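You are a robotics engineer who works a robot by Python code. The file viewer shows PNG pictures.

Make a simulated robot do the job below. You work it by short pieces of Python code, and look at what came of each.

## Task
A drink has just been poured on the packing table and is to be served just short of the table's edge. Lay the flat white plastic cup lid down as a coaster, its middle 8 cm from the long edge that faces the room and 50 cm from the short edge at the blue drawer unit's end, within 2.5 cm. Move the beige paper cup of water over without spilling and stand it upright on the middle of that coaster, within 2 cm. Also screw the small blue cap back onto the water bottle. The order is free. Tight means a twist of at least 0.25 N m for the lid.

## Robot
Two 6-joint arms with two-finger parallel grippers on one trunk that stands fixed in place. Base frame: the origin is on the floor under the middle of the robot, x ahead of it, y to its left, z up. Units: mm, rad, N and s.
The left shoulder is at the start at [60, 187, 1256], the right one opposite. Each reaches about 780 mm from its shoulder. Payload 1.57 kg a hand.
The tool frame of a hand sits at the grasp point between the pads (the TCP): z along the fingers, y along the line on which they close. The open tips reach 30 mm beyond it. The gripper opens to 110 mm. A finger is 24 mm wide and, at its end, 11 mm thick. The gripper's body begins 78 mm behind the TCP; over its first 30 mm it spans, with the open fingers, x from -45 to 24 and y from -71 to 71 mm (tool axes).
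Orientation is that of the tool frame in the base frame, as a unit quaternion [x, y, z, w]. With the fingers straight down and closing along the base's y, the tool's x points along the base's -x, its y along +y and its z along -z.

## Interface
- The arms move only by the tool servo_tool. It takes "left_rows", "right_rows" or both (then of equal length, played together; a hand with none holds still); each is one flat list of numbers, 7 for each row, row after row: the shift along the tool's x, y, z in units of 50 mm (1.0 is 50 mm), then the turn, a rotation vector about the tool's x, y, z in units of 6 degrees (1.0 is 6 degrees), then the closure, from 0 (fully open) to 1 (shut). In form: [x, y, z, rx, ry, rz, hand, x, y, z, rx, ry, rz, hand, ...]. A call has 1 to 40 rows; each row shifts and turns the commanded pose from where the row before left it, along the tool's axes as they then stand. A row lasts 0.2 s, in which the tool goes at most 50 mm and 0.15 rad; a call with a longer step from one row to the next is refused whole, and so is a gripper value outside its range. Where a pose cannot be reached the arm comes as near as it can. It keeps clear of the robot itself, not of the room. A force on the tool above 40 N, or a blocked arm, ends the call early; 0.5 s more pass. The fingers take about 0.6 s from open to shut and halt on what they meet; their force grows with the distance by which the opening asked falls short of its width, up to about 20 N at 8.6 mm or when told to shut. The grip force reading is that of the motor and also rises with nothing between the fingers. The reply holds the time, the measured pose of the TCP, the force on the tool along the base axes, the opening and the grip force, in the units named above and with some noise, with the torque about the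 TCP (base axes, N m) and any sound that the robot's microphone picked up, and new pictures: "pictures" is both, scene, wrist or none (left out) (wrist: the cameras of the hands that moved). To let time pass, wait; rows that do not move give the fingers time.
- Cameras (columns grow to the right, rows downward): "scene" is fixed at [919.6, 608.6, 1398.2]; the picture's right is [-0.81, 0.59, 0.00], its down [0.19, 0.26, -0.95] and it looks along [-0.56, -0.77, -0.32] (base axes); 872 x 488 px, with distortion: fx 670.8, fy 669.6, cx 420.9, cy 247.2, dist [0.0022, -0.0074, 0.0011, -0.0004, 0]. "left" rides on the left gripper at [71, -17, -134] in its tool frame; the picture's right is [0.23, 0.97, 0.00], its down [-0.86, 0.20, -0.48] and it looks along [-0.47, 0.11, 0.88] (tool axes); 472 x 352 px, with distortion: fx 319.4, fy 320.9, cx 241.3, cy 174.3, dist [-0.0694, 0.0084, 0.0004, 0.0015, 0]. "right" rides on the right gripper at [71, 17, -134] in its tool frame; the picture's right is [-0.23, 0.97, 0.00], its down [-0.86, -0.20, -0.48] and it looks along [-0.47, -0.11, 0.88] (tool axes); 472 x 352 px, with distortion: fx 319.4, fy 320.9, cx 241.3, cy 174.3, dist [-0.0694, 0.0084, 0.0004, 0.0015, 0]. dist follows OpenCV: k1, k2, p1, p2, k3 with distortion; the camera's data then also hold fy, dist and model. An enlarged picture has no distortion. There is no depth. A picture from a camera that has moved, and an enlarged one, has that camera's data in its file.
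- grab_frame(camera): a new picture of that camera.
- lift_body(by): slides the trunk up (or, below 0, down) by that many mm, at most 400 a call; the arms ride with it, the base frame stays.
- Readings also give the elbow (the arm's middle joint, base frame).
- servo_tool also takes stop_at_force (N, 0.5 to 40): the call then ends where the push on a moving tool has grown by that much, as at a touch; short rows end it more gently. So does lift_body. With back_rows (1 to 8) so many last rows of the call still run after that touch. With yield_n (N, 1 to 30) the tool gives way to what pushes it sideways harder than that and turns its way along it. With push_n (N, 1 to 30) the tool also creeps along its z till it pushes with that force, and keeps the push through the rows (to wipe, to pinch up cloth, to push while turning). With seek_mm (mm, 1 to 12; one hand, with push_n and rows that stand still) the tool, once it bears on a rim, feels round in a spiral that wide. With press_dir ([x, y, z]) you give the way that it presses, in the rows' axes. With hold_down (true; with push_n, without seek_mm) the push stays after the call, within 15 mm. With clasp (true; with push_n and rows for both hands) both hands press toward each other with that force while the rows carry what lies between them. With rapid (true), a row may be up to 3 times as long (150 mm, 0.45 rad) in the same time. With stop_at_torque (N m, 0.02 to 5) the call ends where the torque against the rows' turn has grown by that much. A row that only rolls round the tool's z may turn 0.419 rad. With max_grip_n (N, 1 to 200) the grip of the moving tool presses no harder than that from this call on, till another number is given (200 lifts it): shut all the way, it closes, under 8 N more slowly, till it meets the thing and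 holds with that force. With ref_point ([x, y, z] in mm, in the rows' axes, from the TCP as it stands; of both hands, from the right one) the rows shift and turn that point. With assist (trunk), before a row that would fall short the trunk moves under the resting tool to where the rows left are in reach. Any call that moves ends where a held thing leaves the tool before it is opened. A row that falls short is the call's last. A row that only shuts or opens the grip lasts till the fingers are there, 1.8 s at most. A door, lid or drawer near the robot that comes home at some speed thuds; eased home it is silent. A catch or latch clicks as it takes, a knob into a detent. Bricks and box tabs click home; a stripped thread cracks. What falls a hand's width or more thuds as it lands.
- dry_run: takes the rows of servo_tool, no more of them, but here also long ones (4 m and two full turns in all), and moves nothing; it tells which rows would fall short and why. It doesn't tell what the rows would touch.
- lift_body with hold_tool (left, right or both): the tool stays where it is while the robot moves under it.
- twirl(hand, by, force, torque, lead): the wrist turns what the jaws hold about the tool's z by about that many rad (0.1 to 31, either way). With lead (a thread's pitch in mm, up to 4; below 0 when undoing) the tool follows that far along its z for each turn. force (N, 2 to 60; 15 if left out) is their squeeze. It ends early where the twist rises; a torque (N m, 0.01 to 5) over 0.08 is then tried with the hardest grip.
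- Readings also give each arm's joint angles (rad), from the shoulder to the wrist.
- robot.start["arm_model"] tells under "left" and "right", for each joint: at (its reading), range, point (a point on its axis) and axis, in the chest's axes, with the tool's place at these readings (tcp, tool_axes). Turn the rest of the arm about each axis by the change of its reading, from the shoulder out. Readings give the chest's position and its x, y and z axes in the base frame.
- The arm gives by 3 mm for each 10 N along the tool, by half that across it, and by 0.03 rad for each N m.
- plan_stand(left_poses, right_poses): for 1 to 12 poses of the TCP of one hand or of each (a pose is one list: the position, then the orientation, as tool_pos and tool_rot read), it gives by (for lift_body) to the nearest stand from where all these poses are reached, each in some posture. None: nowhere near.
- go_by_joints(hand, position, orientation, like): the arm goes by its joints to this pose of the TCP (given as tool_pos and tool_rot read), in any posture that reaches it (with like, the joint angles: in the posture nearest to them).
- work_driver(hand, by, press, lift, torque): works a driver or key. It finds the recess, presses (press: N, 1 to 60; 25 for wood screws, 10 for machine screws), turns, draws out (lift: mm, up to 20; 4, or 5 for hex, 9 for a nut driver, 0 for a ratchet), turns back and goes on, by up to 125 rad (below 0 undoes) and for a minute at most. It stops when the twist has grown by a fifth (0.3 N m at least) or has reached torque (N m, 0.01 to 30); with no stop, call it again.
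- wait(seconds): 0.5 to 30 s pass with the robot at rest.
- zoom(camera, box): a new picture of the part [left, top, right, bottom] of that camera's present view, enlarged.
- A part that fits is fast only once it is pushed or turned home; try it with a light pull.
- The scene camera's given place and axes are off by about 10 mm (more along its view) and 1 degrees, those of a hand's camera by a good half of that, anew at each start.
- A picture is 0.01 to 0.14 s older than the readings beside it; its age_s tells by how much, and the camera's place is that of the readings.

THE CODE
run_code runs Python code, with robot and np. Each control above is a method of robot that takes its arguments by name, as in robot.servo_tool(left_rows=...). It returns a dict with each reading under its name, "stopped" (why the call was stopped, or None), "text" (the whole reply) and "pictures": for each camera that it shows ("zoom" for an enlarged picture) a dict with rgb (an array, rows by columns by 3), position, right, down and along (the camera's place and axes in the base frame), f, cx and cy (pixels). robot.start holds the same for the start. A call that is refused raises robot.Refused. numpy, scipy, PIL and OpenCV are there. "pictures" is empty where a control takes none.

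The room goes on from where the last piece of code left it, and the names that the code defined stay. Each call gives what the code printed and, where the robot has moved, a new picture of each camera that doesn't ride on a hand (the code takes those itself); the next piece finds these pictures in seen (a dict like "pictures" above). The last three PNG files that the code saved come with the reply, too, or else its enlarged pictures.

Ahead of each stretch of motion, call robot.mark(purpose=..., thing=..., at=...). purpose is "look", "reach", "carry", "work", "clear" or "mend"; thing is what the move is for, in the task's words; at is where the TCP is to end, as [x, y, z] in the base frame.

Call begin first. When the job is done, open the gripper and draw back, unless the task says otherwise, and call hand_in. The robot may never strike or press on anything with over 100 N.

Request:
begin()

```text
The code runs in /workdir/runs/start0.
t: 0.0
left_tool_pos: [398.7, 286.1, 1300.3]
left_tool_rot: [0.0, 1.0, -0.001, 0.001]
left_contact_force: [0.4, 1.1, 0.4]
left_ft_torque: [0.0, -0.05, -0.03]
left_finger_gap: 109.9
left_grip_force: 0.1
left_joint angles: [0.284, 0.234, 0.0, 1.398, 0.0, 1.51, -0.284]
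left_elbow: [158.4, 216.0, 1523.9]
right_tool_pos: [319.1, -344.1, 1302.8]
right_tool_rot: [0.001, 1.0, 0.0, 0.0]
right_contact_force: [-0.5, 0.5, -0.1]
right_ft_torque: [0.0, -0.02, -0.04]
right_finger_gap: 110.1
right_grip_force: 0.0
right_joint angles: [0.541, 0.054, 0.0, 1.623, 0.0, 1.466, -0.541]
right_elbow: [101.2, -211.3, 1537.0]
trunk travel left (down, up): [-784.0, 206.0]
chest position: [1.3, -1.1, 1255.9]
chest axes: [[1.0, -0.0002, -0.0007], [0.0002, 1.0, 0.0001], [0.0007, -0.0001, 1.0]]
at 0 s; pictures: scene
```

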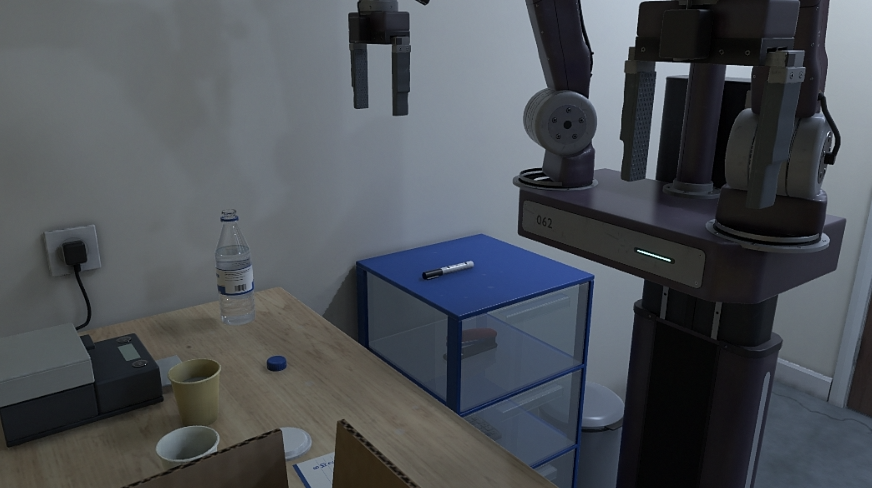

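```python
from PIL import Image
print(robot.start.keys())
print(robot.start['arm_model'])
P={}
for c in ['scene','left','right']:
    r=robot.grab_frame(camera=c)
    p=r['pictures'][c]; P[c]=p
    print(c,{k:v for k,v in p.items() if k!='rgb'})
    Image.fromarray(p['rgb']).resize((p['rgb'].shape[1]*2,p['rgb'].shape[0]*2),Image.LANCZOS).save(c+'.png')
print(r['text'])
```

```text
dict_keys(['stopped', 'text', 't', 'left_tool_pos', 'left_tool_rot', 'left_contact_force', 'left_ft_torque', 'left_finger_gap', 'left_grip_force', 'left_joint angles', 'left_elbow', 'right_tool_pos', 'right_tool_rot', 'right_contact_force', 'right_ft_torque', 'right_finger_gap', 'right_grip_force', 'right_joint angles', 'right_elbow', 'trunk travel left (down, up)', 'chest position', 'chest axes', 'pictures', 'arm_model'])
{'left': {'at': [0.28449, 0.23335, 0.0, 1.39783, -0.00017, 1.51023, -0.28466], 'range': [[-2.25147, 2.25147], [-0.31416, 2.70526], [0.0, 0.0], [0.03491, 2.56563], [-2.86234, 2.86234], [-0.95993, 2.00713], [-3.00197, 3.00197]], 'point': [[59.2, 187.5, -99.7], [59.2, 187.5, 0.3], [78.1, 193.1, 83.7], [153.5, 215.2, 270.6], [232.5, 238.3, 299.2], [396.2, 286.2, 289.0], [396.3, 286.2, 219.0]], 'axis': [[-0.0007, 0.0001, 1.0], [-0.2807, 0.9598, -0.0003], [0.0, 0.0, 0.0], [-0.2807, 0.9598, -0.0003], [-0.9581, -0.2802, 0.0597], [-0.2807, 0.9598, -0.0002], [-0.0008, 0.0, 1.0]], 'slides': [False, False, False, False, False, False, False], 'tcp': [396.4, 286.2, 46.0], 'tool_axes': [[-1.0, 0.0001, -0.0008], [0.0001, 1.0, 0.0], [0.0008, 0.0, -1.0]]}, 'right': {'at': [0.54123, 0.05358, 0.0, 1.62281, 0.0, 1.4652, -0.54105], 'range': [[-2.25147, 2.25147], [-0.31416, 2.70526], [0.0, 0.0], [0.03491, 2.56563], [-2.86234, 2.86234], [-0.95993, 2.00713], [-3.00197, 3.00197]], 'point': [[59.2, -187.2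, -99.6], [59.2, -187.2, 0.4], [63.0, -189.6, 86.0], [100.6, -212.2, 283.9], [172.2, -255.2, 308.7], [317.8, -342.8, 290.8], [317.9, -342.8, 220.8]], 'axis': [[0.0007, -0.0001, -1.0], [0.5153, 0.857, 0.0002], [0.0, 0.0, 0.0], [0.5153, 0.857, 0.0002], [0.8523, -0.5124, -0.1047], [0.5152, 0.857, 0.0002], [0.0006, -0.0001, -1.0]], 'slides': [False, False, False, False, False, False, False], 'tcp': [318.0, -342.8, 47.8], 'tool_axes': [[-1.0, 0.0002, -0.0006], [0.0002, 1.0, -0.0001], [0.0006, -0.0001, -1.0]]}}
scene {'position': array([ 919.6,  608.6, 1398.2]), 'right': array([-0.8091,  0.5877,  0.    ]), 'down': array([ 0.1853,  0.2551, -0.949 ]), 'along': array([-0.5577, -0.7678, -0.3153]), 'f': 670.8, 'cx': 420.9, 'cy': 247.2, 'fy': 669.6, 'dist': array([ 0.0022, -0.0074,  0.0011, -0.0004,  0.    ]), 'model': 'radial', 'age_s': 0.091}
left {'position': array([ 328.5,  268.7, 1434.8]), 'right': array([-2.270e-01,  9.739e-01, -6.000e-04]), 'down': array([0.8557, 0.1997, 0.4773]), 'along': array([ 0.465 ,  0.1077, -0.8787]), 'f': 319.4, 'cx': 241.3, 'cy': 174.3, 'fy': 320.9, 'dist': array([-0.0694,  0.0084,  0.0004,  0.0015,  0.    ]), 'model': 'radial', 'age_s': 0.075}
right {'position': array([ 248.5, -327.5, 1436.9]), 'right': array([2.279e-01, 9.737e-01, 9.000e-04]), 'down': array([ 0.8551, -0.2006,  0.4781]), 'along': array([ 0.4656, -0.1082, -0.8783]), 'f': 319.4, 'cx': 241.3, 'cy': 174.3, 'fy': 320.9, 'dist': array([-0.0694,  0.0084,  0.0004,  0.0015,  0.    ]), 'model': 'radial', 'age_s': 0.099}
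taken
at 0 s; pictures: scene.png, left.png, right.png
```

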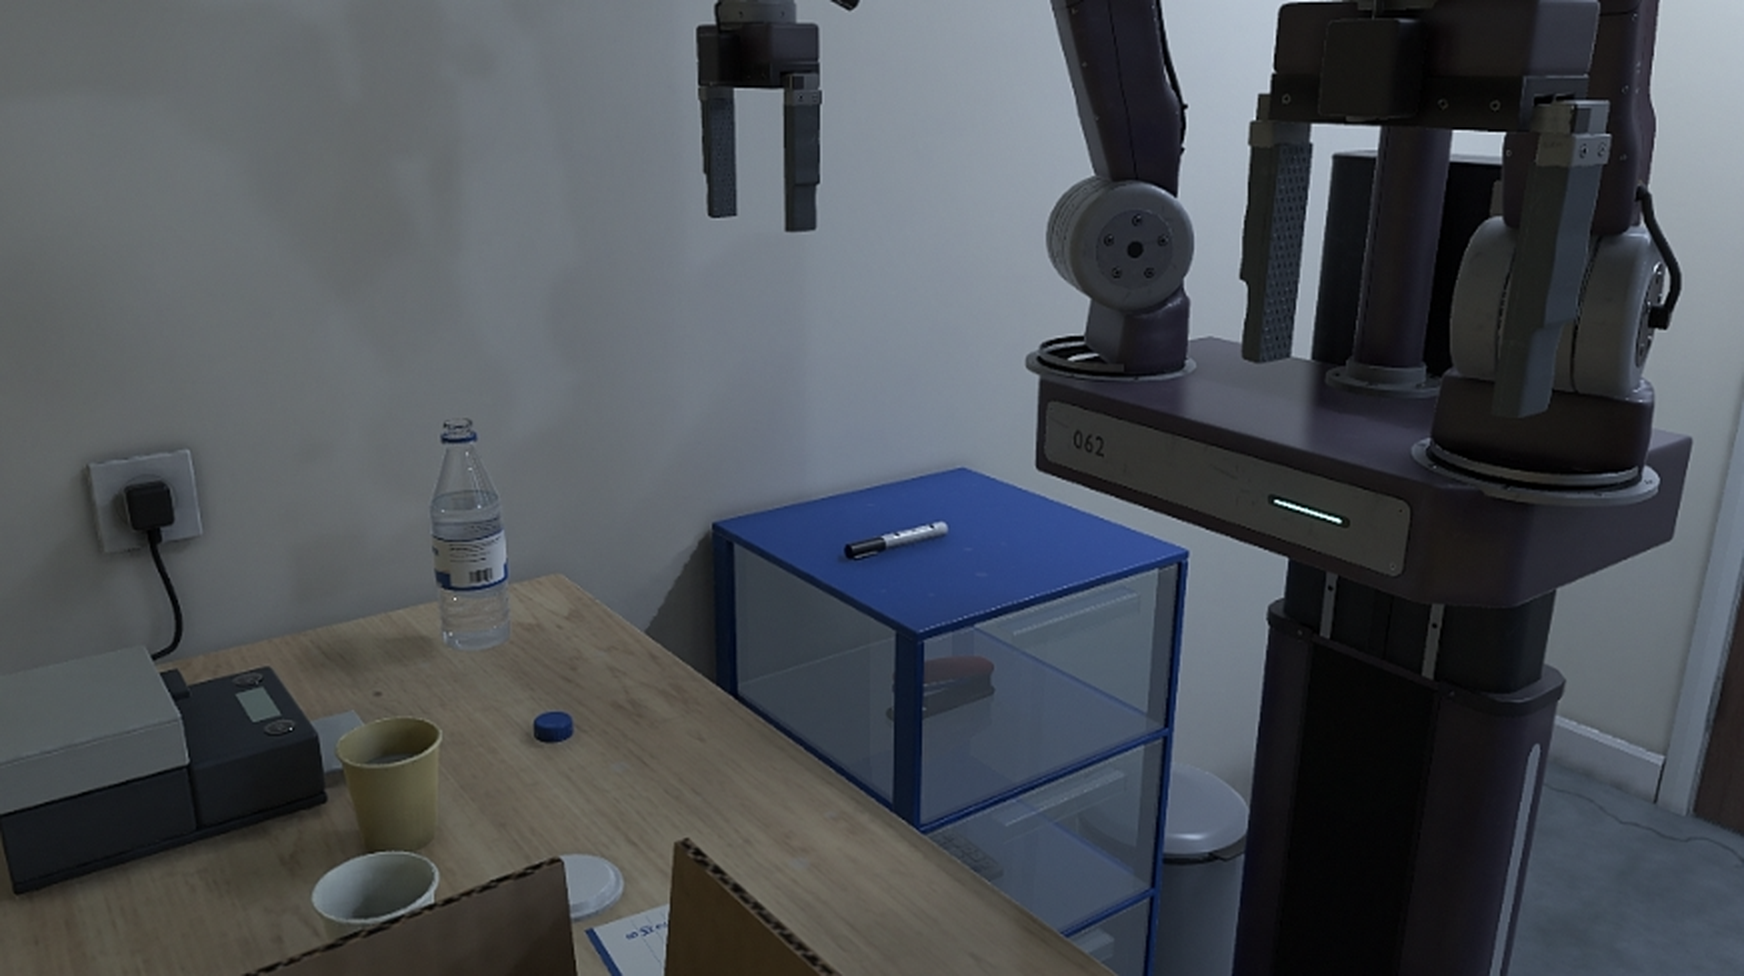

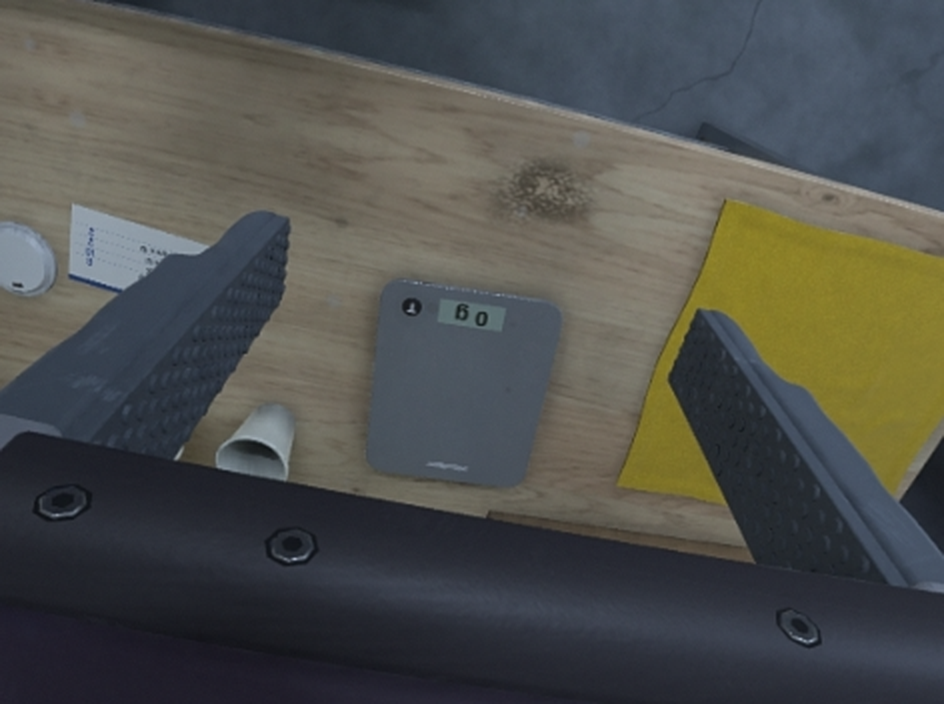

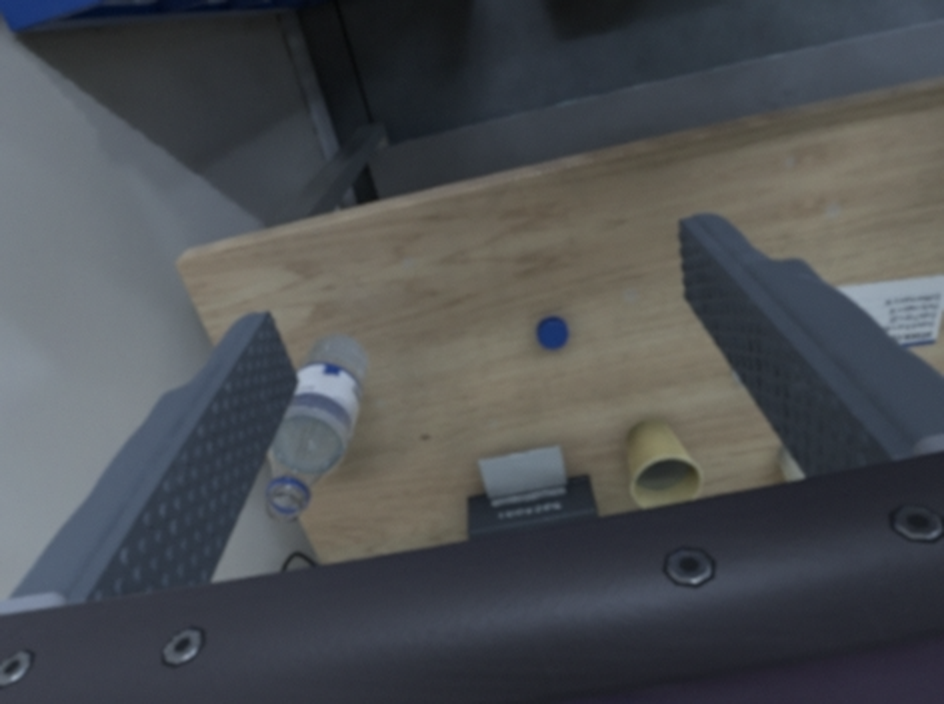

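```python
import cv2
from scipy.spatial.transform import Rotation as R
np.set_printoptions(precision=3,suppress=True)
def ray(p,u,v):
    fx=p['f'];fy=p.get('fy',fx) or fx
    K=np.array([[fx,0,p['cx']],[0,fy,p['cy']],[0,0,1.]])
    d=p.get('dist',None)
    if d is None: d=np.zeros(5)
    x,y=cv2.undistortPoints(np.array([[[u,v]]],float),K,np.array(d,float))[0,0]
    w=x*np.array(p['right'])+y*np.array(p['down'])+np.array(p['along'])
    return np.array(p['position'],float),w/np.linalg.norm(w)
def onz(p,u,v,z):
    o,d=ray(p,u,v); return o+d*(z-o[2])/d[2]
def proj(p,X):
    fx=p['f'];fy=p.get('fy',fx) or fx
    K=np.array([[fx,0,p['cx']],[0,fy,p['cy']],[0,0,1.]])
    d=p.get('dist',None)
    if d is None: d=np.zeros(5)
    M=np.array([p['right'],p['down'],p['along']],float)
    Xc=(np.atleast_2d(X)-p['position'])@M.T
    return cv2.projectPoints(Xc,np.zeros(3),np.zeros(3),K,np.array(d,float))[0][:,0,:]
def tri(*rays):
    A=np.zeros((3,3));b=np.zeros(3)
    for o,d in rays:
        M=np.eye(3)-np.outer(d,d);A+=M;b+=M@o
    X=np.linalg.solve(A,b)
    return X,[round(float(np.linalg.norm(np.cross(X-o,d))),1) for o,d in rays]
Z={}
def zm(name,cam,box):
    r=robot.zoom(camera=cam,box=box); p=r['pictures']['zoom']; Z[name]=p
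    Image.fromarray(p['rgb']).save(name+'.png')
    print(name,p['rgb'].shape,{k:v for k,v in p.items() if k!='rgb'})
    return p
print(tri(ray(P['scene'],276,360),ray(P['right'],276,166)))
print(tri(ray(P['scene'],281,287),ray(P['right'],89,127)))
print(tri(ray(P['scene'],229,211),ray(P['right'],143,251)))
zm('s1','scene',[170,195,370,335])
zm('s2','scene',[130,340,350,488])
zm('r1','right',[70,110,230,270])
```

```text
(array([ 537.694, -323.911,  880.548]), [3.5, 3.5])
(array([ 379.518, -654.372,  865.859]), [5.8, 5.8])
(array([ 518.939, -534.667, 1085.252]), [5.8, 5.8])
s1 (487, 872, 3) {'position': array([ 919.6,  608.6, 1398.2]), 'right': array([-0.809,  0.588,  0.   ]), 'down': array([ 0.185,  0.255, -0.949]), 'along': array([-0.558, -0.768, -0.315]), 'f': 2330.8, 'cx': 960.1, 'cy': 181.8, 'age_s': 0.091}
s2 (487, 872, 3) {'position': array([ 919.6,  608.6, 1398.2]), 'right': array([-0.809,  0.588,  0.   ]), 'down': array([ 0.185,  0.255, -0.949]), 'along': array([-0.558, -0.768, -0.315]), 'f': 2206.0, 'cx': 1030.2, 'cy': -305.0, 'age_s': 0.091}
r1 (351, 472, 3) {'position': array([ 248.5, -327.5, 1436.9]), 'right': array([0.228, 0.974, 0.001]), 'down': array([ 0.855, -0.201,  0.478]), 'along': array([ 0.466, -0.108, -0.878]), 'f': 685.0, 'cx': 437.1, 'cy': 140.8, 'age_s': 0.099}
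at 0 s; pictures: s1.png, s2.png, r1.png
```

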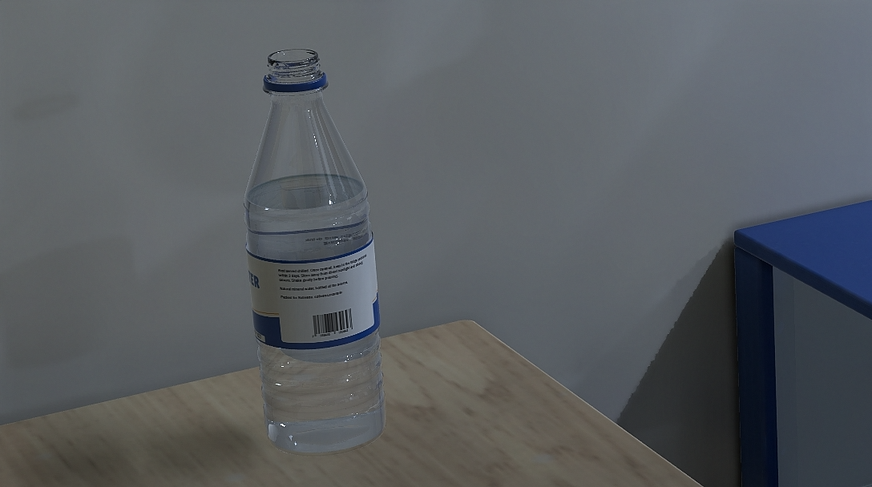

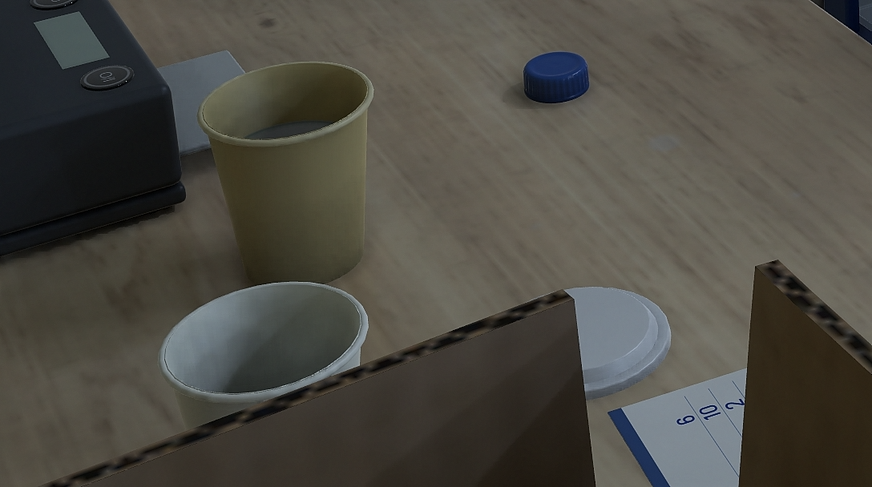

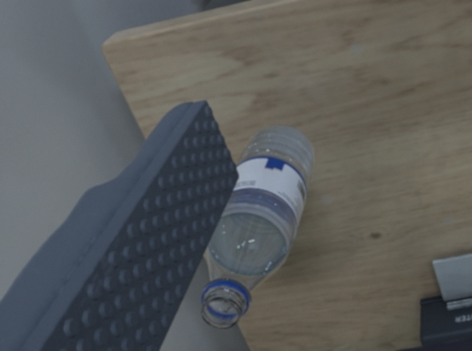

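```python
def zm(name,cam,box,up=None):
    r=robot.zoom(camera=cam,box=box); p=r['pictures']['zoom']; Z[name]=p
    im=Image.fromarray(p['rgb'])
    if up is None: up=1 if cam=='scene' else 2
    if up!=1: im=im.resize((im.width*up,im.height*up),Image.LANCZOS)
    im.save(name+'.png')
    print(name,p['rgb'].shape,p['f'],p['cx'],p['cy'],p.get('fy'))
    return p
zm('l1','left',[0,70,120,160])
zm('r2','right',[372,110,472,185])
zm('r3','right',[250,140,410,260])
```

```text
l1 (351, 472, 3) 1145.3 912.2 397.2 None
r2 (351, 472, 3) 1405.6 -580.9 297.7 None
r3 (351, 472, 3) 917.6 -24.3 100.0 None
at 0 s; pictures: l1.png, r2.png, r3.png
```

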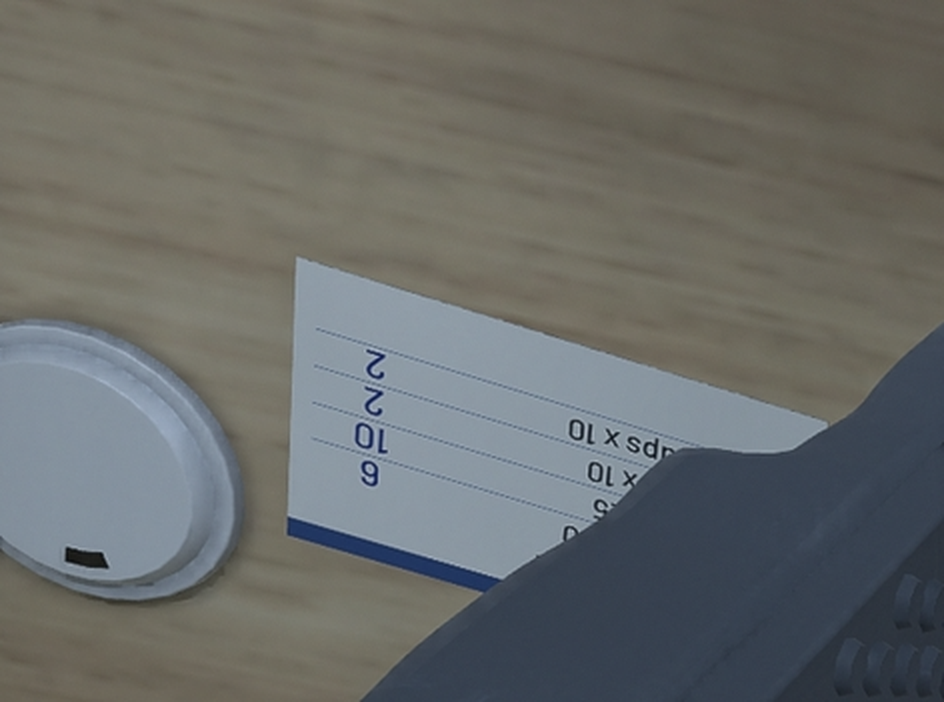

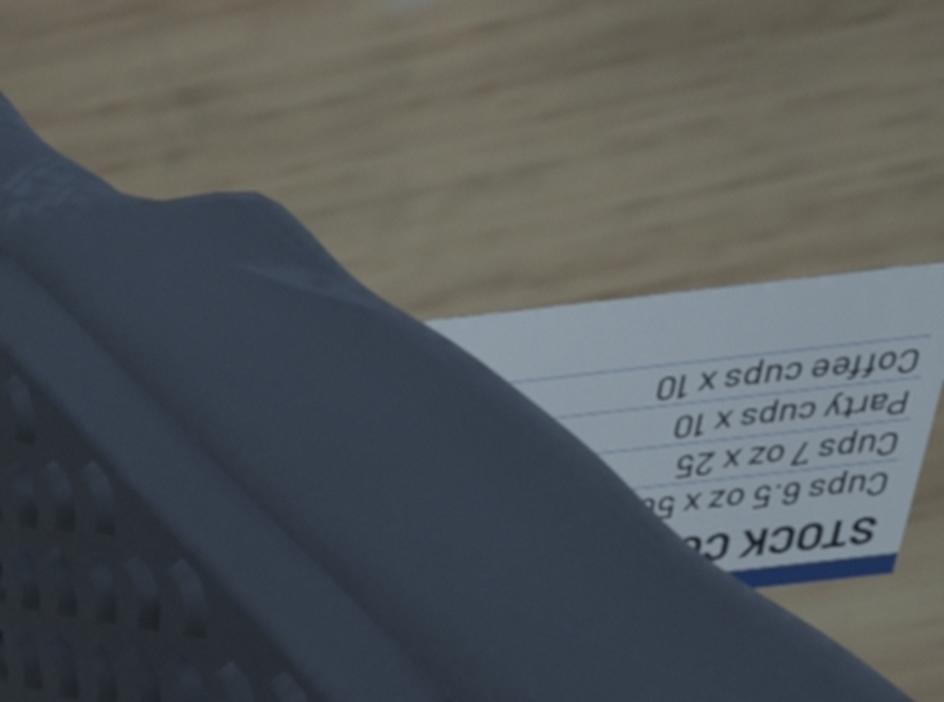

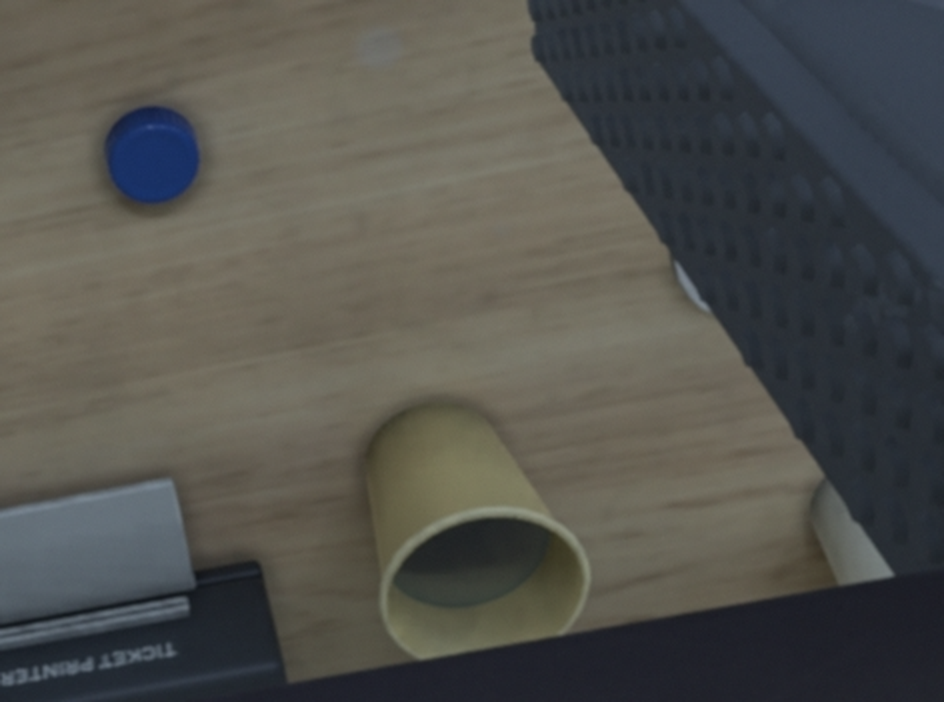

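```python
zm('s3','scene',[320,55,460,135])
zm('s4','scene',[605,120,795,225])
zm('s5','scene',[156,190,301,272])
for h in ['right','left']:
    c=np.array(robot.start[h+'_tool_pos'])
    for sy in (-1,1):
        pts=np.array([c+[sx*12,sy*yy,-30] for yy in (55,66) for sx in (1,-1)])
        print(h,sy,proj(Z['s3' if h=='right' else 's4'],pts).round(0).tolist())
```

```text
s3 (487, 872, 3) 4072.4 623.3 1169.7 None
s4 (487, 872, 3) 3072.9 -843.8 587.3 None
s5 (487, 872, 3) 3977.1 1576.2 340.1 None
right -1 [[209.0, 288.0], [282.0, 283.0], [189.0, 285.0], [262.0, 279.0]]
right 1 [[425.0, 326.0], [502.0, 319.0], [449.0, 330.0], [525.0, 323.0]]
left -1 [[107.0, 241.0], [181.0, 226.0], [62.0, 232.0], [137.0, 218.0]]
left 1 [[633.0, 348.0], [707.0, 329.0], [695.0, 361.0], [768.0, 341.0]]
at 0 s; pictures: s3.png, s4.png, s5.png
```

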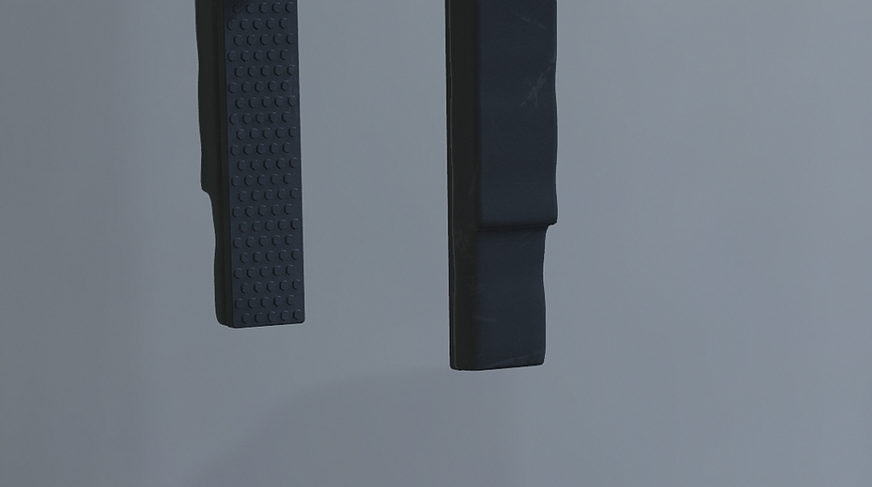

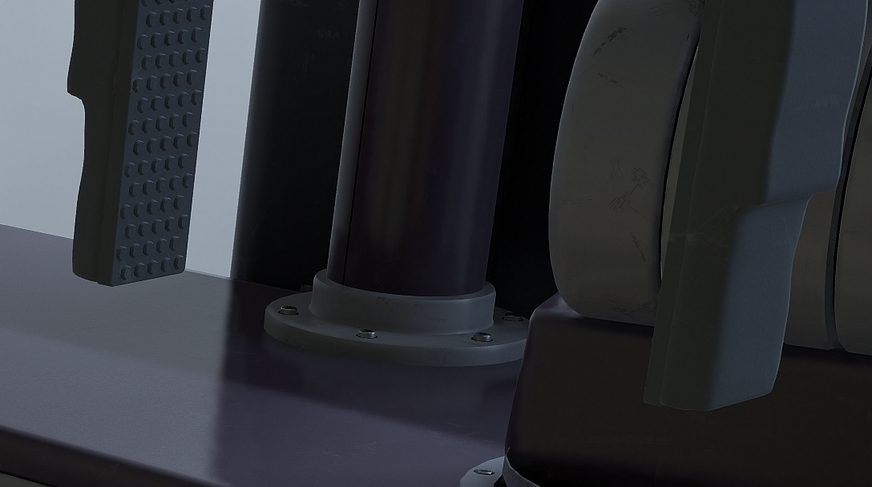

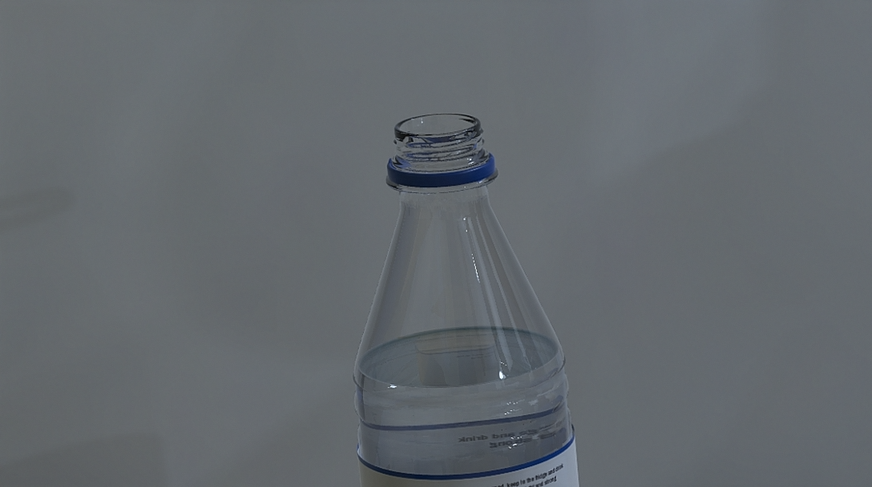

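```python
a=zm('rf1','right',[100,145,180,205]);b=zm('rf2','right',[310,98,390,158])
c=zm('lf1','left',[100,98,180,158]);d=zm('lf2','left',[310,145,390,205])
im=np.vstack([np.hstack([a['rgb'],b['rgb']]),np.hstack([c['rgb'],d['rgb']])])
Image.fromarray(im).resize((1888,1404),Image.LANCZOS).save('f.png')
def Tof(r,h): return np.array(r[h+'_tool_pos'],float),R.from_quat(r[h+'_tool_rot'])
for n,h,sy in [('rf1','right',-1),('rf2','right',1),('lf1','left',-1),('lf2','left',1)]:
    t,Q=Tof(robot.start,h)
    print(n,proj(Z[n],t+Q.apply([[12,55*sy,30],[-12,55*sy,30]])).round(1).tolist())
print(robot.start['left_tool_rot'],robot.start['right_tool_rot'])
```

```text
rf1 (351, 472, 3) 1834.3 825.0 171.6 None
rf2 (351, 472, 3) 1830.4 -395.0 443.6 None
lf1 (351, 472, 3) 1822.6 822.8 442.7 None
lf2 (351, 472, 3) 1840.2 -396.6 171.3 None
rf1 [[246.2, 27.4], [332.5, 233.8]]
rf2 [[159.1, 50.2], [180.0, 285.4]]
lf1 [[280.9, 49.4], [259.0, 283.7]]
lf2 [[190.9, 24.9], [104.1, 231.9]]
[0.0, 1.0, -0.001, 0.001] [0.001, 1.0, 0.0, 0.0]
at 0 s; pictures: lf1.png, lf2.png, f.png
```

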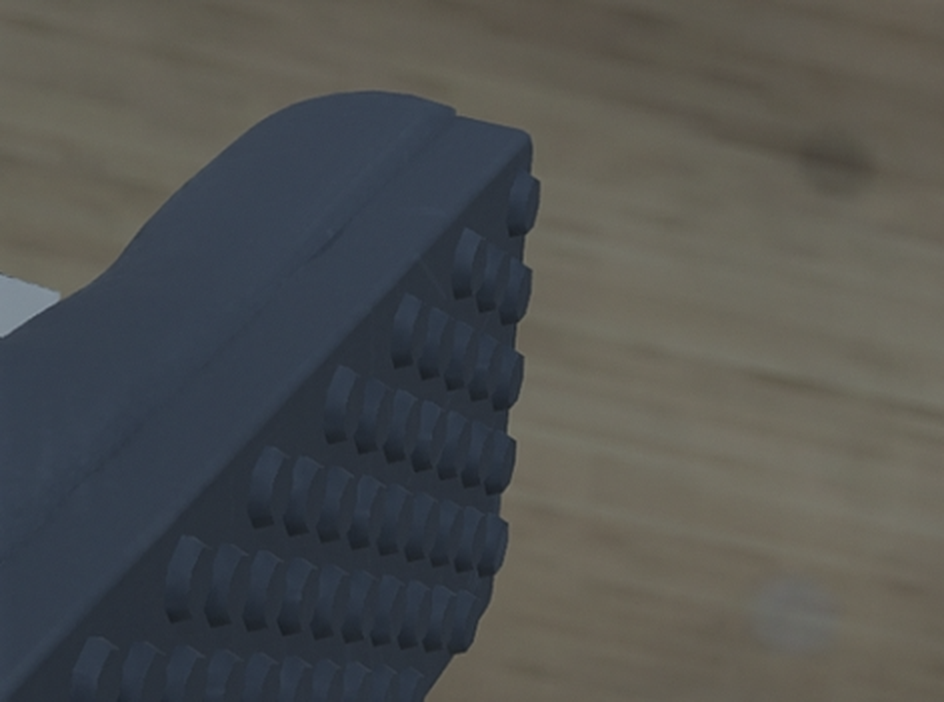

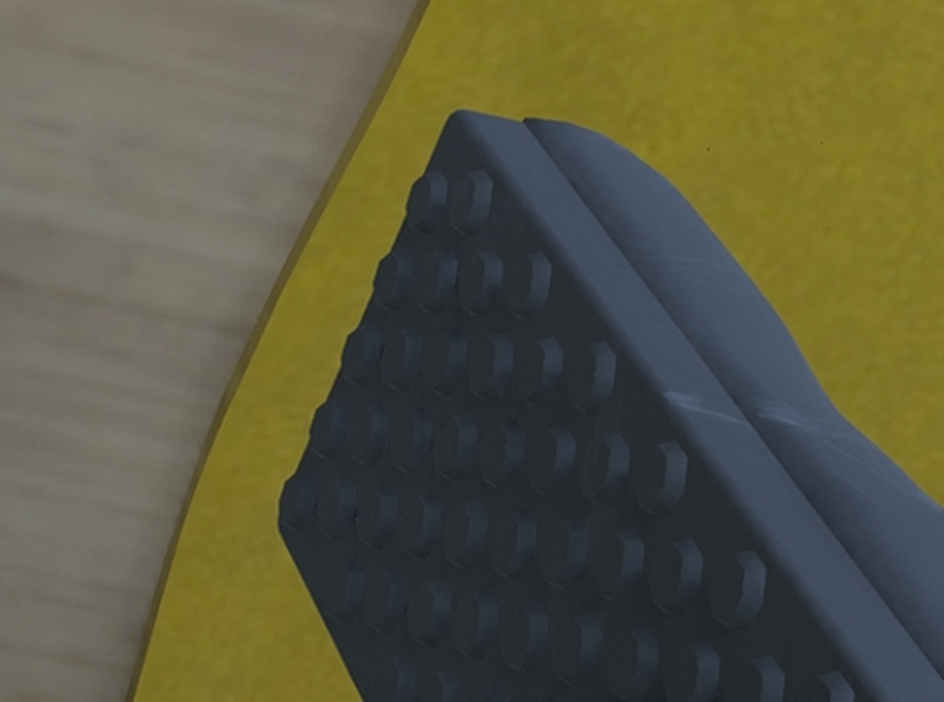

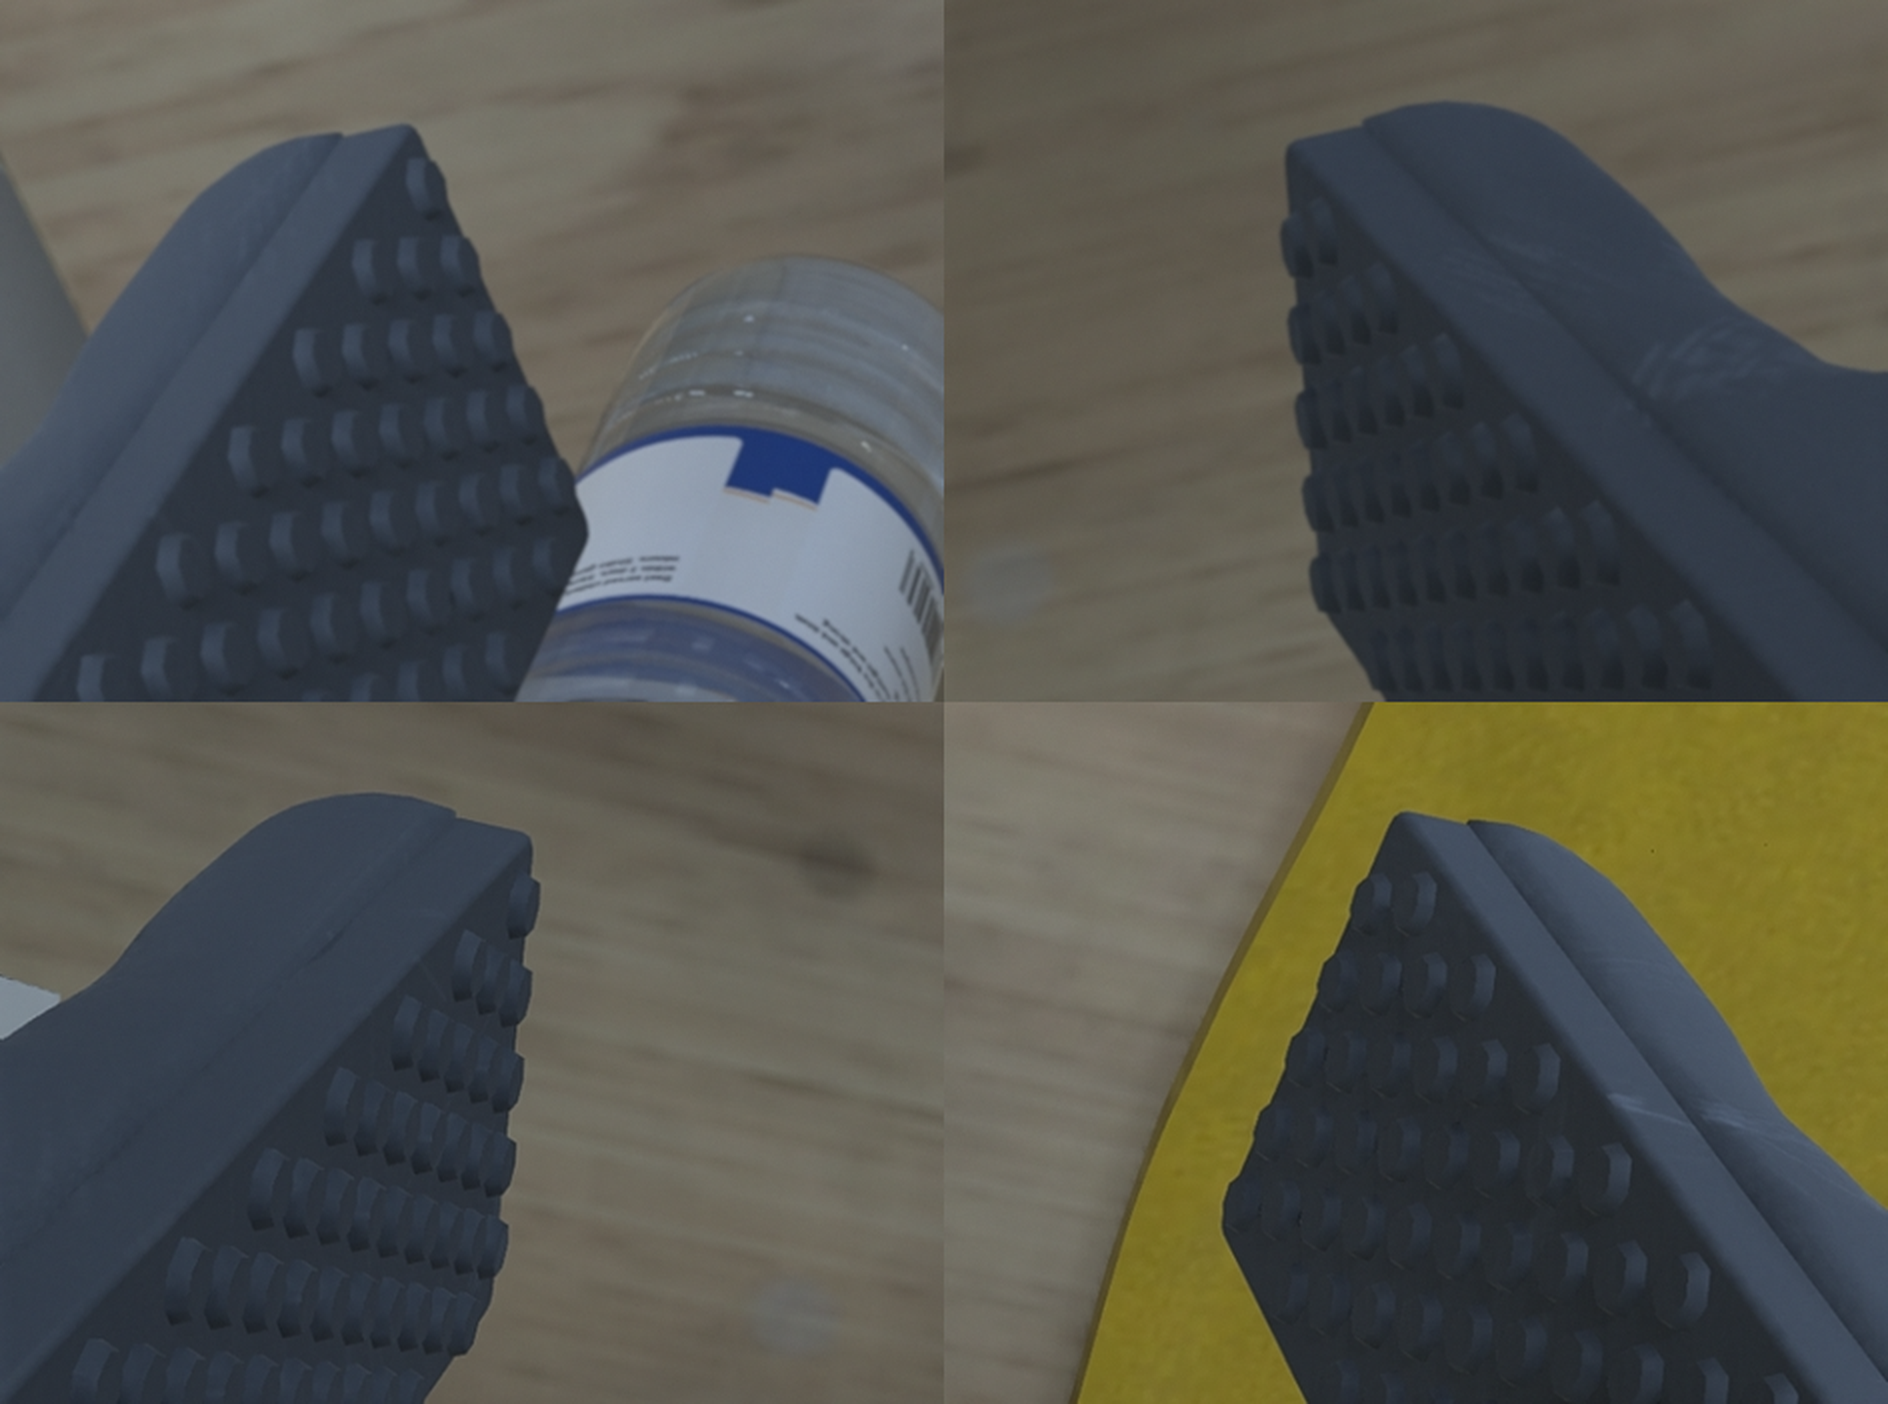

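```python
from scipy.optimize import least_squares
CAM={}
for n in Z: CAM[n]={'s':'scene','l':'left','r':'right'}[n[0]]
for c in P: Z[c]=P[c];CAM[c]=c
def h2(u,v): return ((u+.5)/2-.5,(v+.5)/2-.5)
OBS=[] # (point, pic, u, v, sigma)
def ob(pt,pic,u,v,s=1.0,two=None):
    if two is None: two=CAM[pic]!='scene'
    if two: u,v=h2(u,v)
    OBS.append((pt,pic,u,v,s))
ob('cardA','s2',608,413);ob('cardA','l1',287,535)
ob('c0','l1',578,431);ob('c0','r2',667,387)
ob('c1','l1',597,472);ob('c1','r2',683,427)
ob('c6','s2',686,421);ob('c6','l1',369,473)
ob('c10','s2',711,412);ob('c10','l1',371,438)
ob('cap','s2',555,64.5);ob('cap','r3',154,163)
ob('spot','s2',665,142,2);ob('spot','r3',379,47,1.5)
ob('knot','s2',267,22,1.5);ob('knot','r1',375,235,1,False)
ob('tick','s2',228,51,1.5);ob('tick','r1',433,260,1,False)
ob('corner','s1',471,319,3);ob('corner','r1',103,41,2,False)
ob('mouth','s5',437.5,126,1.5);ob('mouth','r1',223.5,310,2,False)
ONT={'cardA':0.5,'c0':.5,'c1':.5,'c6':.5,'c10':.5,'spot':0,'knot':0,'corner':0}
TIP=[] # (pic,t,Q,sx,sy,halfgap,u,v,s)
def tip(pic,r,h,sx,sy,u,v,s=2.):
    if CAM[pic]!='scene': u,v=h2(u,v)
    t,Q=Tof(r,h);TIP.append((pic,t,Q,sx,sy,r[h+'_finger_gap']/2,u,v,s))
S=robot.start
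tip('rf1',S,'right',1,-1,410,122);tip('rf1',S,'right',-1,-1,591,537)
tip('rf2',S,'right',1,1,342,143);tip('rf2',S,'right',-1,1,382,615,3)
tip('lf1',S,'left',1,-1,533,131);tip('lf1',S,'left',-1,-1,490,603,3)
tip('lf2',S,'left',1,1,455,108);tip('lf2',S,'left',-1,1,277,525)
tip('s3',S,'right',-1,-1,233,328,3);tip('s3',S,'right',1,-1,304,323,3);tip('s3',S,'right',-1,1,450,368,3)
tip('s4',S,'left',-1,-1,111,286,4);tip('s4',S,'left',1,-1,184,271,4);tip('s4',S,'left',-1,1,643,402,4)
CI={'scene':0,'left':1,'right':2}
COR=np.zeros((3,6))
def cor(p,c,C=None):
    C=COR if C is None else C
    x=C[CI[c]];M=np.array([p['right'],p['down'],p['along']],float).T
    q=dict(p);q['position']=np.array(p['position'])+M@x[:3]
    M2=M@R.from_rotvec(x[3:]).as_matrix()
    q['right'],q['down'],q['along']=M2.T
    return q
def C_(n): return cor(Z[n],CAM[n])
def ba(verbose=True):
    global COR,PT,ZT
    names=sorted({o[0] for o in OBS})
    X0=[tri(*[ray(C_(o[1]),o[2],o[3]) for o in OBS if o[0]==n])[0] for n in names]
    x0=np.r_[COR.ravel(),865,11.7,0.5,30,np.ravel(X0)]
    sg=np.array([[6,6,10,.011,.011,.011],[3.5,3.5,5,.007,.007,.007],[3.5,3.5,5,.007,.007,.007]])
    def f(x):
        C=x[:18].reshape(3,6);zt,w,dy,tz=x[18:22];X=dict(zip(names,x[22:].reshape(-1,3)))
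        pc={n:cor(Z[n],CAM[n],C) for n in {o[1] for o in OBS}|{t[0] for t in TIP}}
        res=[]
        for pt,pic,u,v,s in OBS: res+=list((proj(pc[pic],X[pt])[0]-[u,v])/s)
        for pic,t,Q,sx,sy,g,u,v,s in TIP: res+=list((proj(pc[pic],t+Q.apply([sx*w,sy*(g+dy),tz]))[0]-[u,v])/s)
        for n,dz in ONT.items(): res.append((X[n][2]-zt-dz)/0.5)
        res+=list((C/sg).ravel())+[(w-11.7)/.4,(dy-.5)/.5,(tz-30)/.5]
        return np.array(res)
    s=least_squares(f,x0,x_scale='jac')
    x=s.x;COR=x[:18].reshape(3,6);ZT=x[18];PT=dict(zip(names,x[22:].reshape(-1,3)))
    sd=np.sqrt(np.diag(np.linalg.inv(s.jac.T@s.jac)))
    print('cost',s.cost,len(s.fun),len(x));print(COR*[1,1,1,1e3,1e3,1e3]);print(x[18:22],sd[18:22])
    for i,n in enumerate(names): print(n,PT[n].round(1),sd[22+3*i:25+3*i].round(1))
    if verbose:
        for i,o in enumerate(OBS+TIP):
            e=s.fun[2*i:2*i+2]
            if abs(e).max()>1.5: print('res',o[0],o[1] if i<len(OBS) else o[3:5],e)
ba()
```

```text
cost 7.333827502831285 101 55
[[-2.128 -4.997 -6.551  4.431 -2.279 -5.119]
 [-1.597 -1.173  4.611  8.2    2.813 -1.04 ]
 [ 0.156 -3.61   4.116 -3.738  6.85   3.471]]
[877.498  11.852   1.141  29.915] [1.867 0.101 0.301 0.493]
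c0 [586.5   6.4 878. ] [1.7 1.7 1.9]
c1 [597.1  10.6 877.9] [1.7 1.7 1.9]
c10 [600.4 -44.4 878.1] [1.8 1.8 1.9]
c6 [610.5 -45.5 877.8] [1.8 1.8 1.9]
cap [ 539.5 -321.4  890.3] [1.5 1.7 1.7]
cardA [632.8 -67.1 878. ] [1.8 1.9 1.9]
corner [ 384.9 -646.6  877.5] [2.  3.2 1.9]
knot [ 634.1 -476.2  877.6] [1.7 2.5 1.9]
mouth [ 522.4 -532.5 1091. ] [1.  1.9 1.3]
spot [ 520.7 -241.4  877.6] [1.7 1.7 1.9]
tick [ 667.8 -424.9  892.2] [1.7 2.2 2. ]
at 0 s; pictures: none, as the robot has not moved
```

```python
def ortho(n,z,xr=(300,900),yr=(-750,700),s=1.0):
    p=C_(n)
    ys=np.arange(yr[1],yr[0],-s);xs=np.arange(xr[1],xr[0],-s)
    Y,X=np.meshgrid(ys,xs)
    W=np.c_[X.ravel(),Y.ravel(),np.full(X.size,z)]
    uv=proj(p,W).reshape(*X.shape,2).astype(np.float32)
    return cv2.remap(p['rgb'],uv[...,0],uv[...,1],cv2.INTER_LINEAR)
ims=[]
for n in ['scene','right','left']:
    im=ortho(n,ZT).copy()
    for x in range(300,901,100): cv2.line(im,(0,900-x),(1450,900-x),(255,0,0),1);cv2.putText(im,str(x),(0,900-x-3),0,.5,(255,255,0),1)
    for y in range(-700,701,100): cv2.line(im,(700-y,0),(700-y,600),(255,0,0),1);cv2.putText(im,str(y),(700-y+2,12),0,.5,(255,255,0),1)
    ims.append(im)
Image.fromarray(np.vstack(ims)).save('o.png')
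for n,pts in [('scene',[(283,288),(365,347),(460,414),(556,486),(220,301),(85,330)]),('right',[(95,124.5),(170,104.5),(290,76),(470,39),(105,167),(159,281)]),('left',[(50,3),(200,36),(320,63),(470,106)])]:
    for u,v in pts: print(n,u,v,onz(C_(n),u,v,ZT).round(1))
```

```text
scene 283 288 [ 383.3 -637.   877.5]
scene 365 347 [ 385.5 -298.4  877.5]
scene 460 414 [384.9 -37.3 877.5]
scene 556 486 [390.4 154.3 877.5]
scene 220 301 [ 517.4 -644.4  877.5]
scene 85 330 [ 766.2 -653.2  877.5]
right 95 124.5 [ 380.2 -630.9  877.5]
right 170 104.5 [ 378.1 -483.   877.5]
right 290 76 [ 378.3 -267.5  877.5]
right 470 39 [382.4  39.9 877.5]
right 105 167 [ 466.2 -649.9  877.5]
right 159 281 [ 787.  -655.9  877.5]
left 50 3 [387.8 -30.1 877.5]
left 200 36 [386.6 212.8 877.5]
left 320 63 [382.  415.4 877.5]
left 470 106 [384.5 708.6 877.5]
at 0 s; pictures: o.png
```

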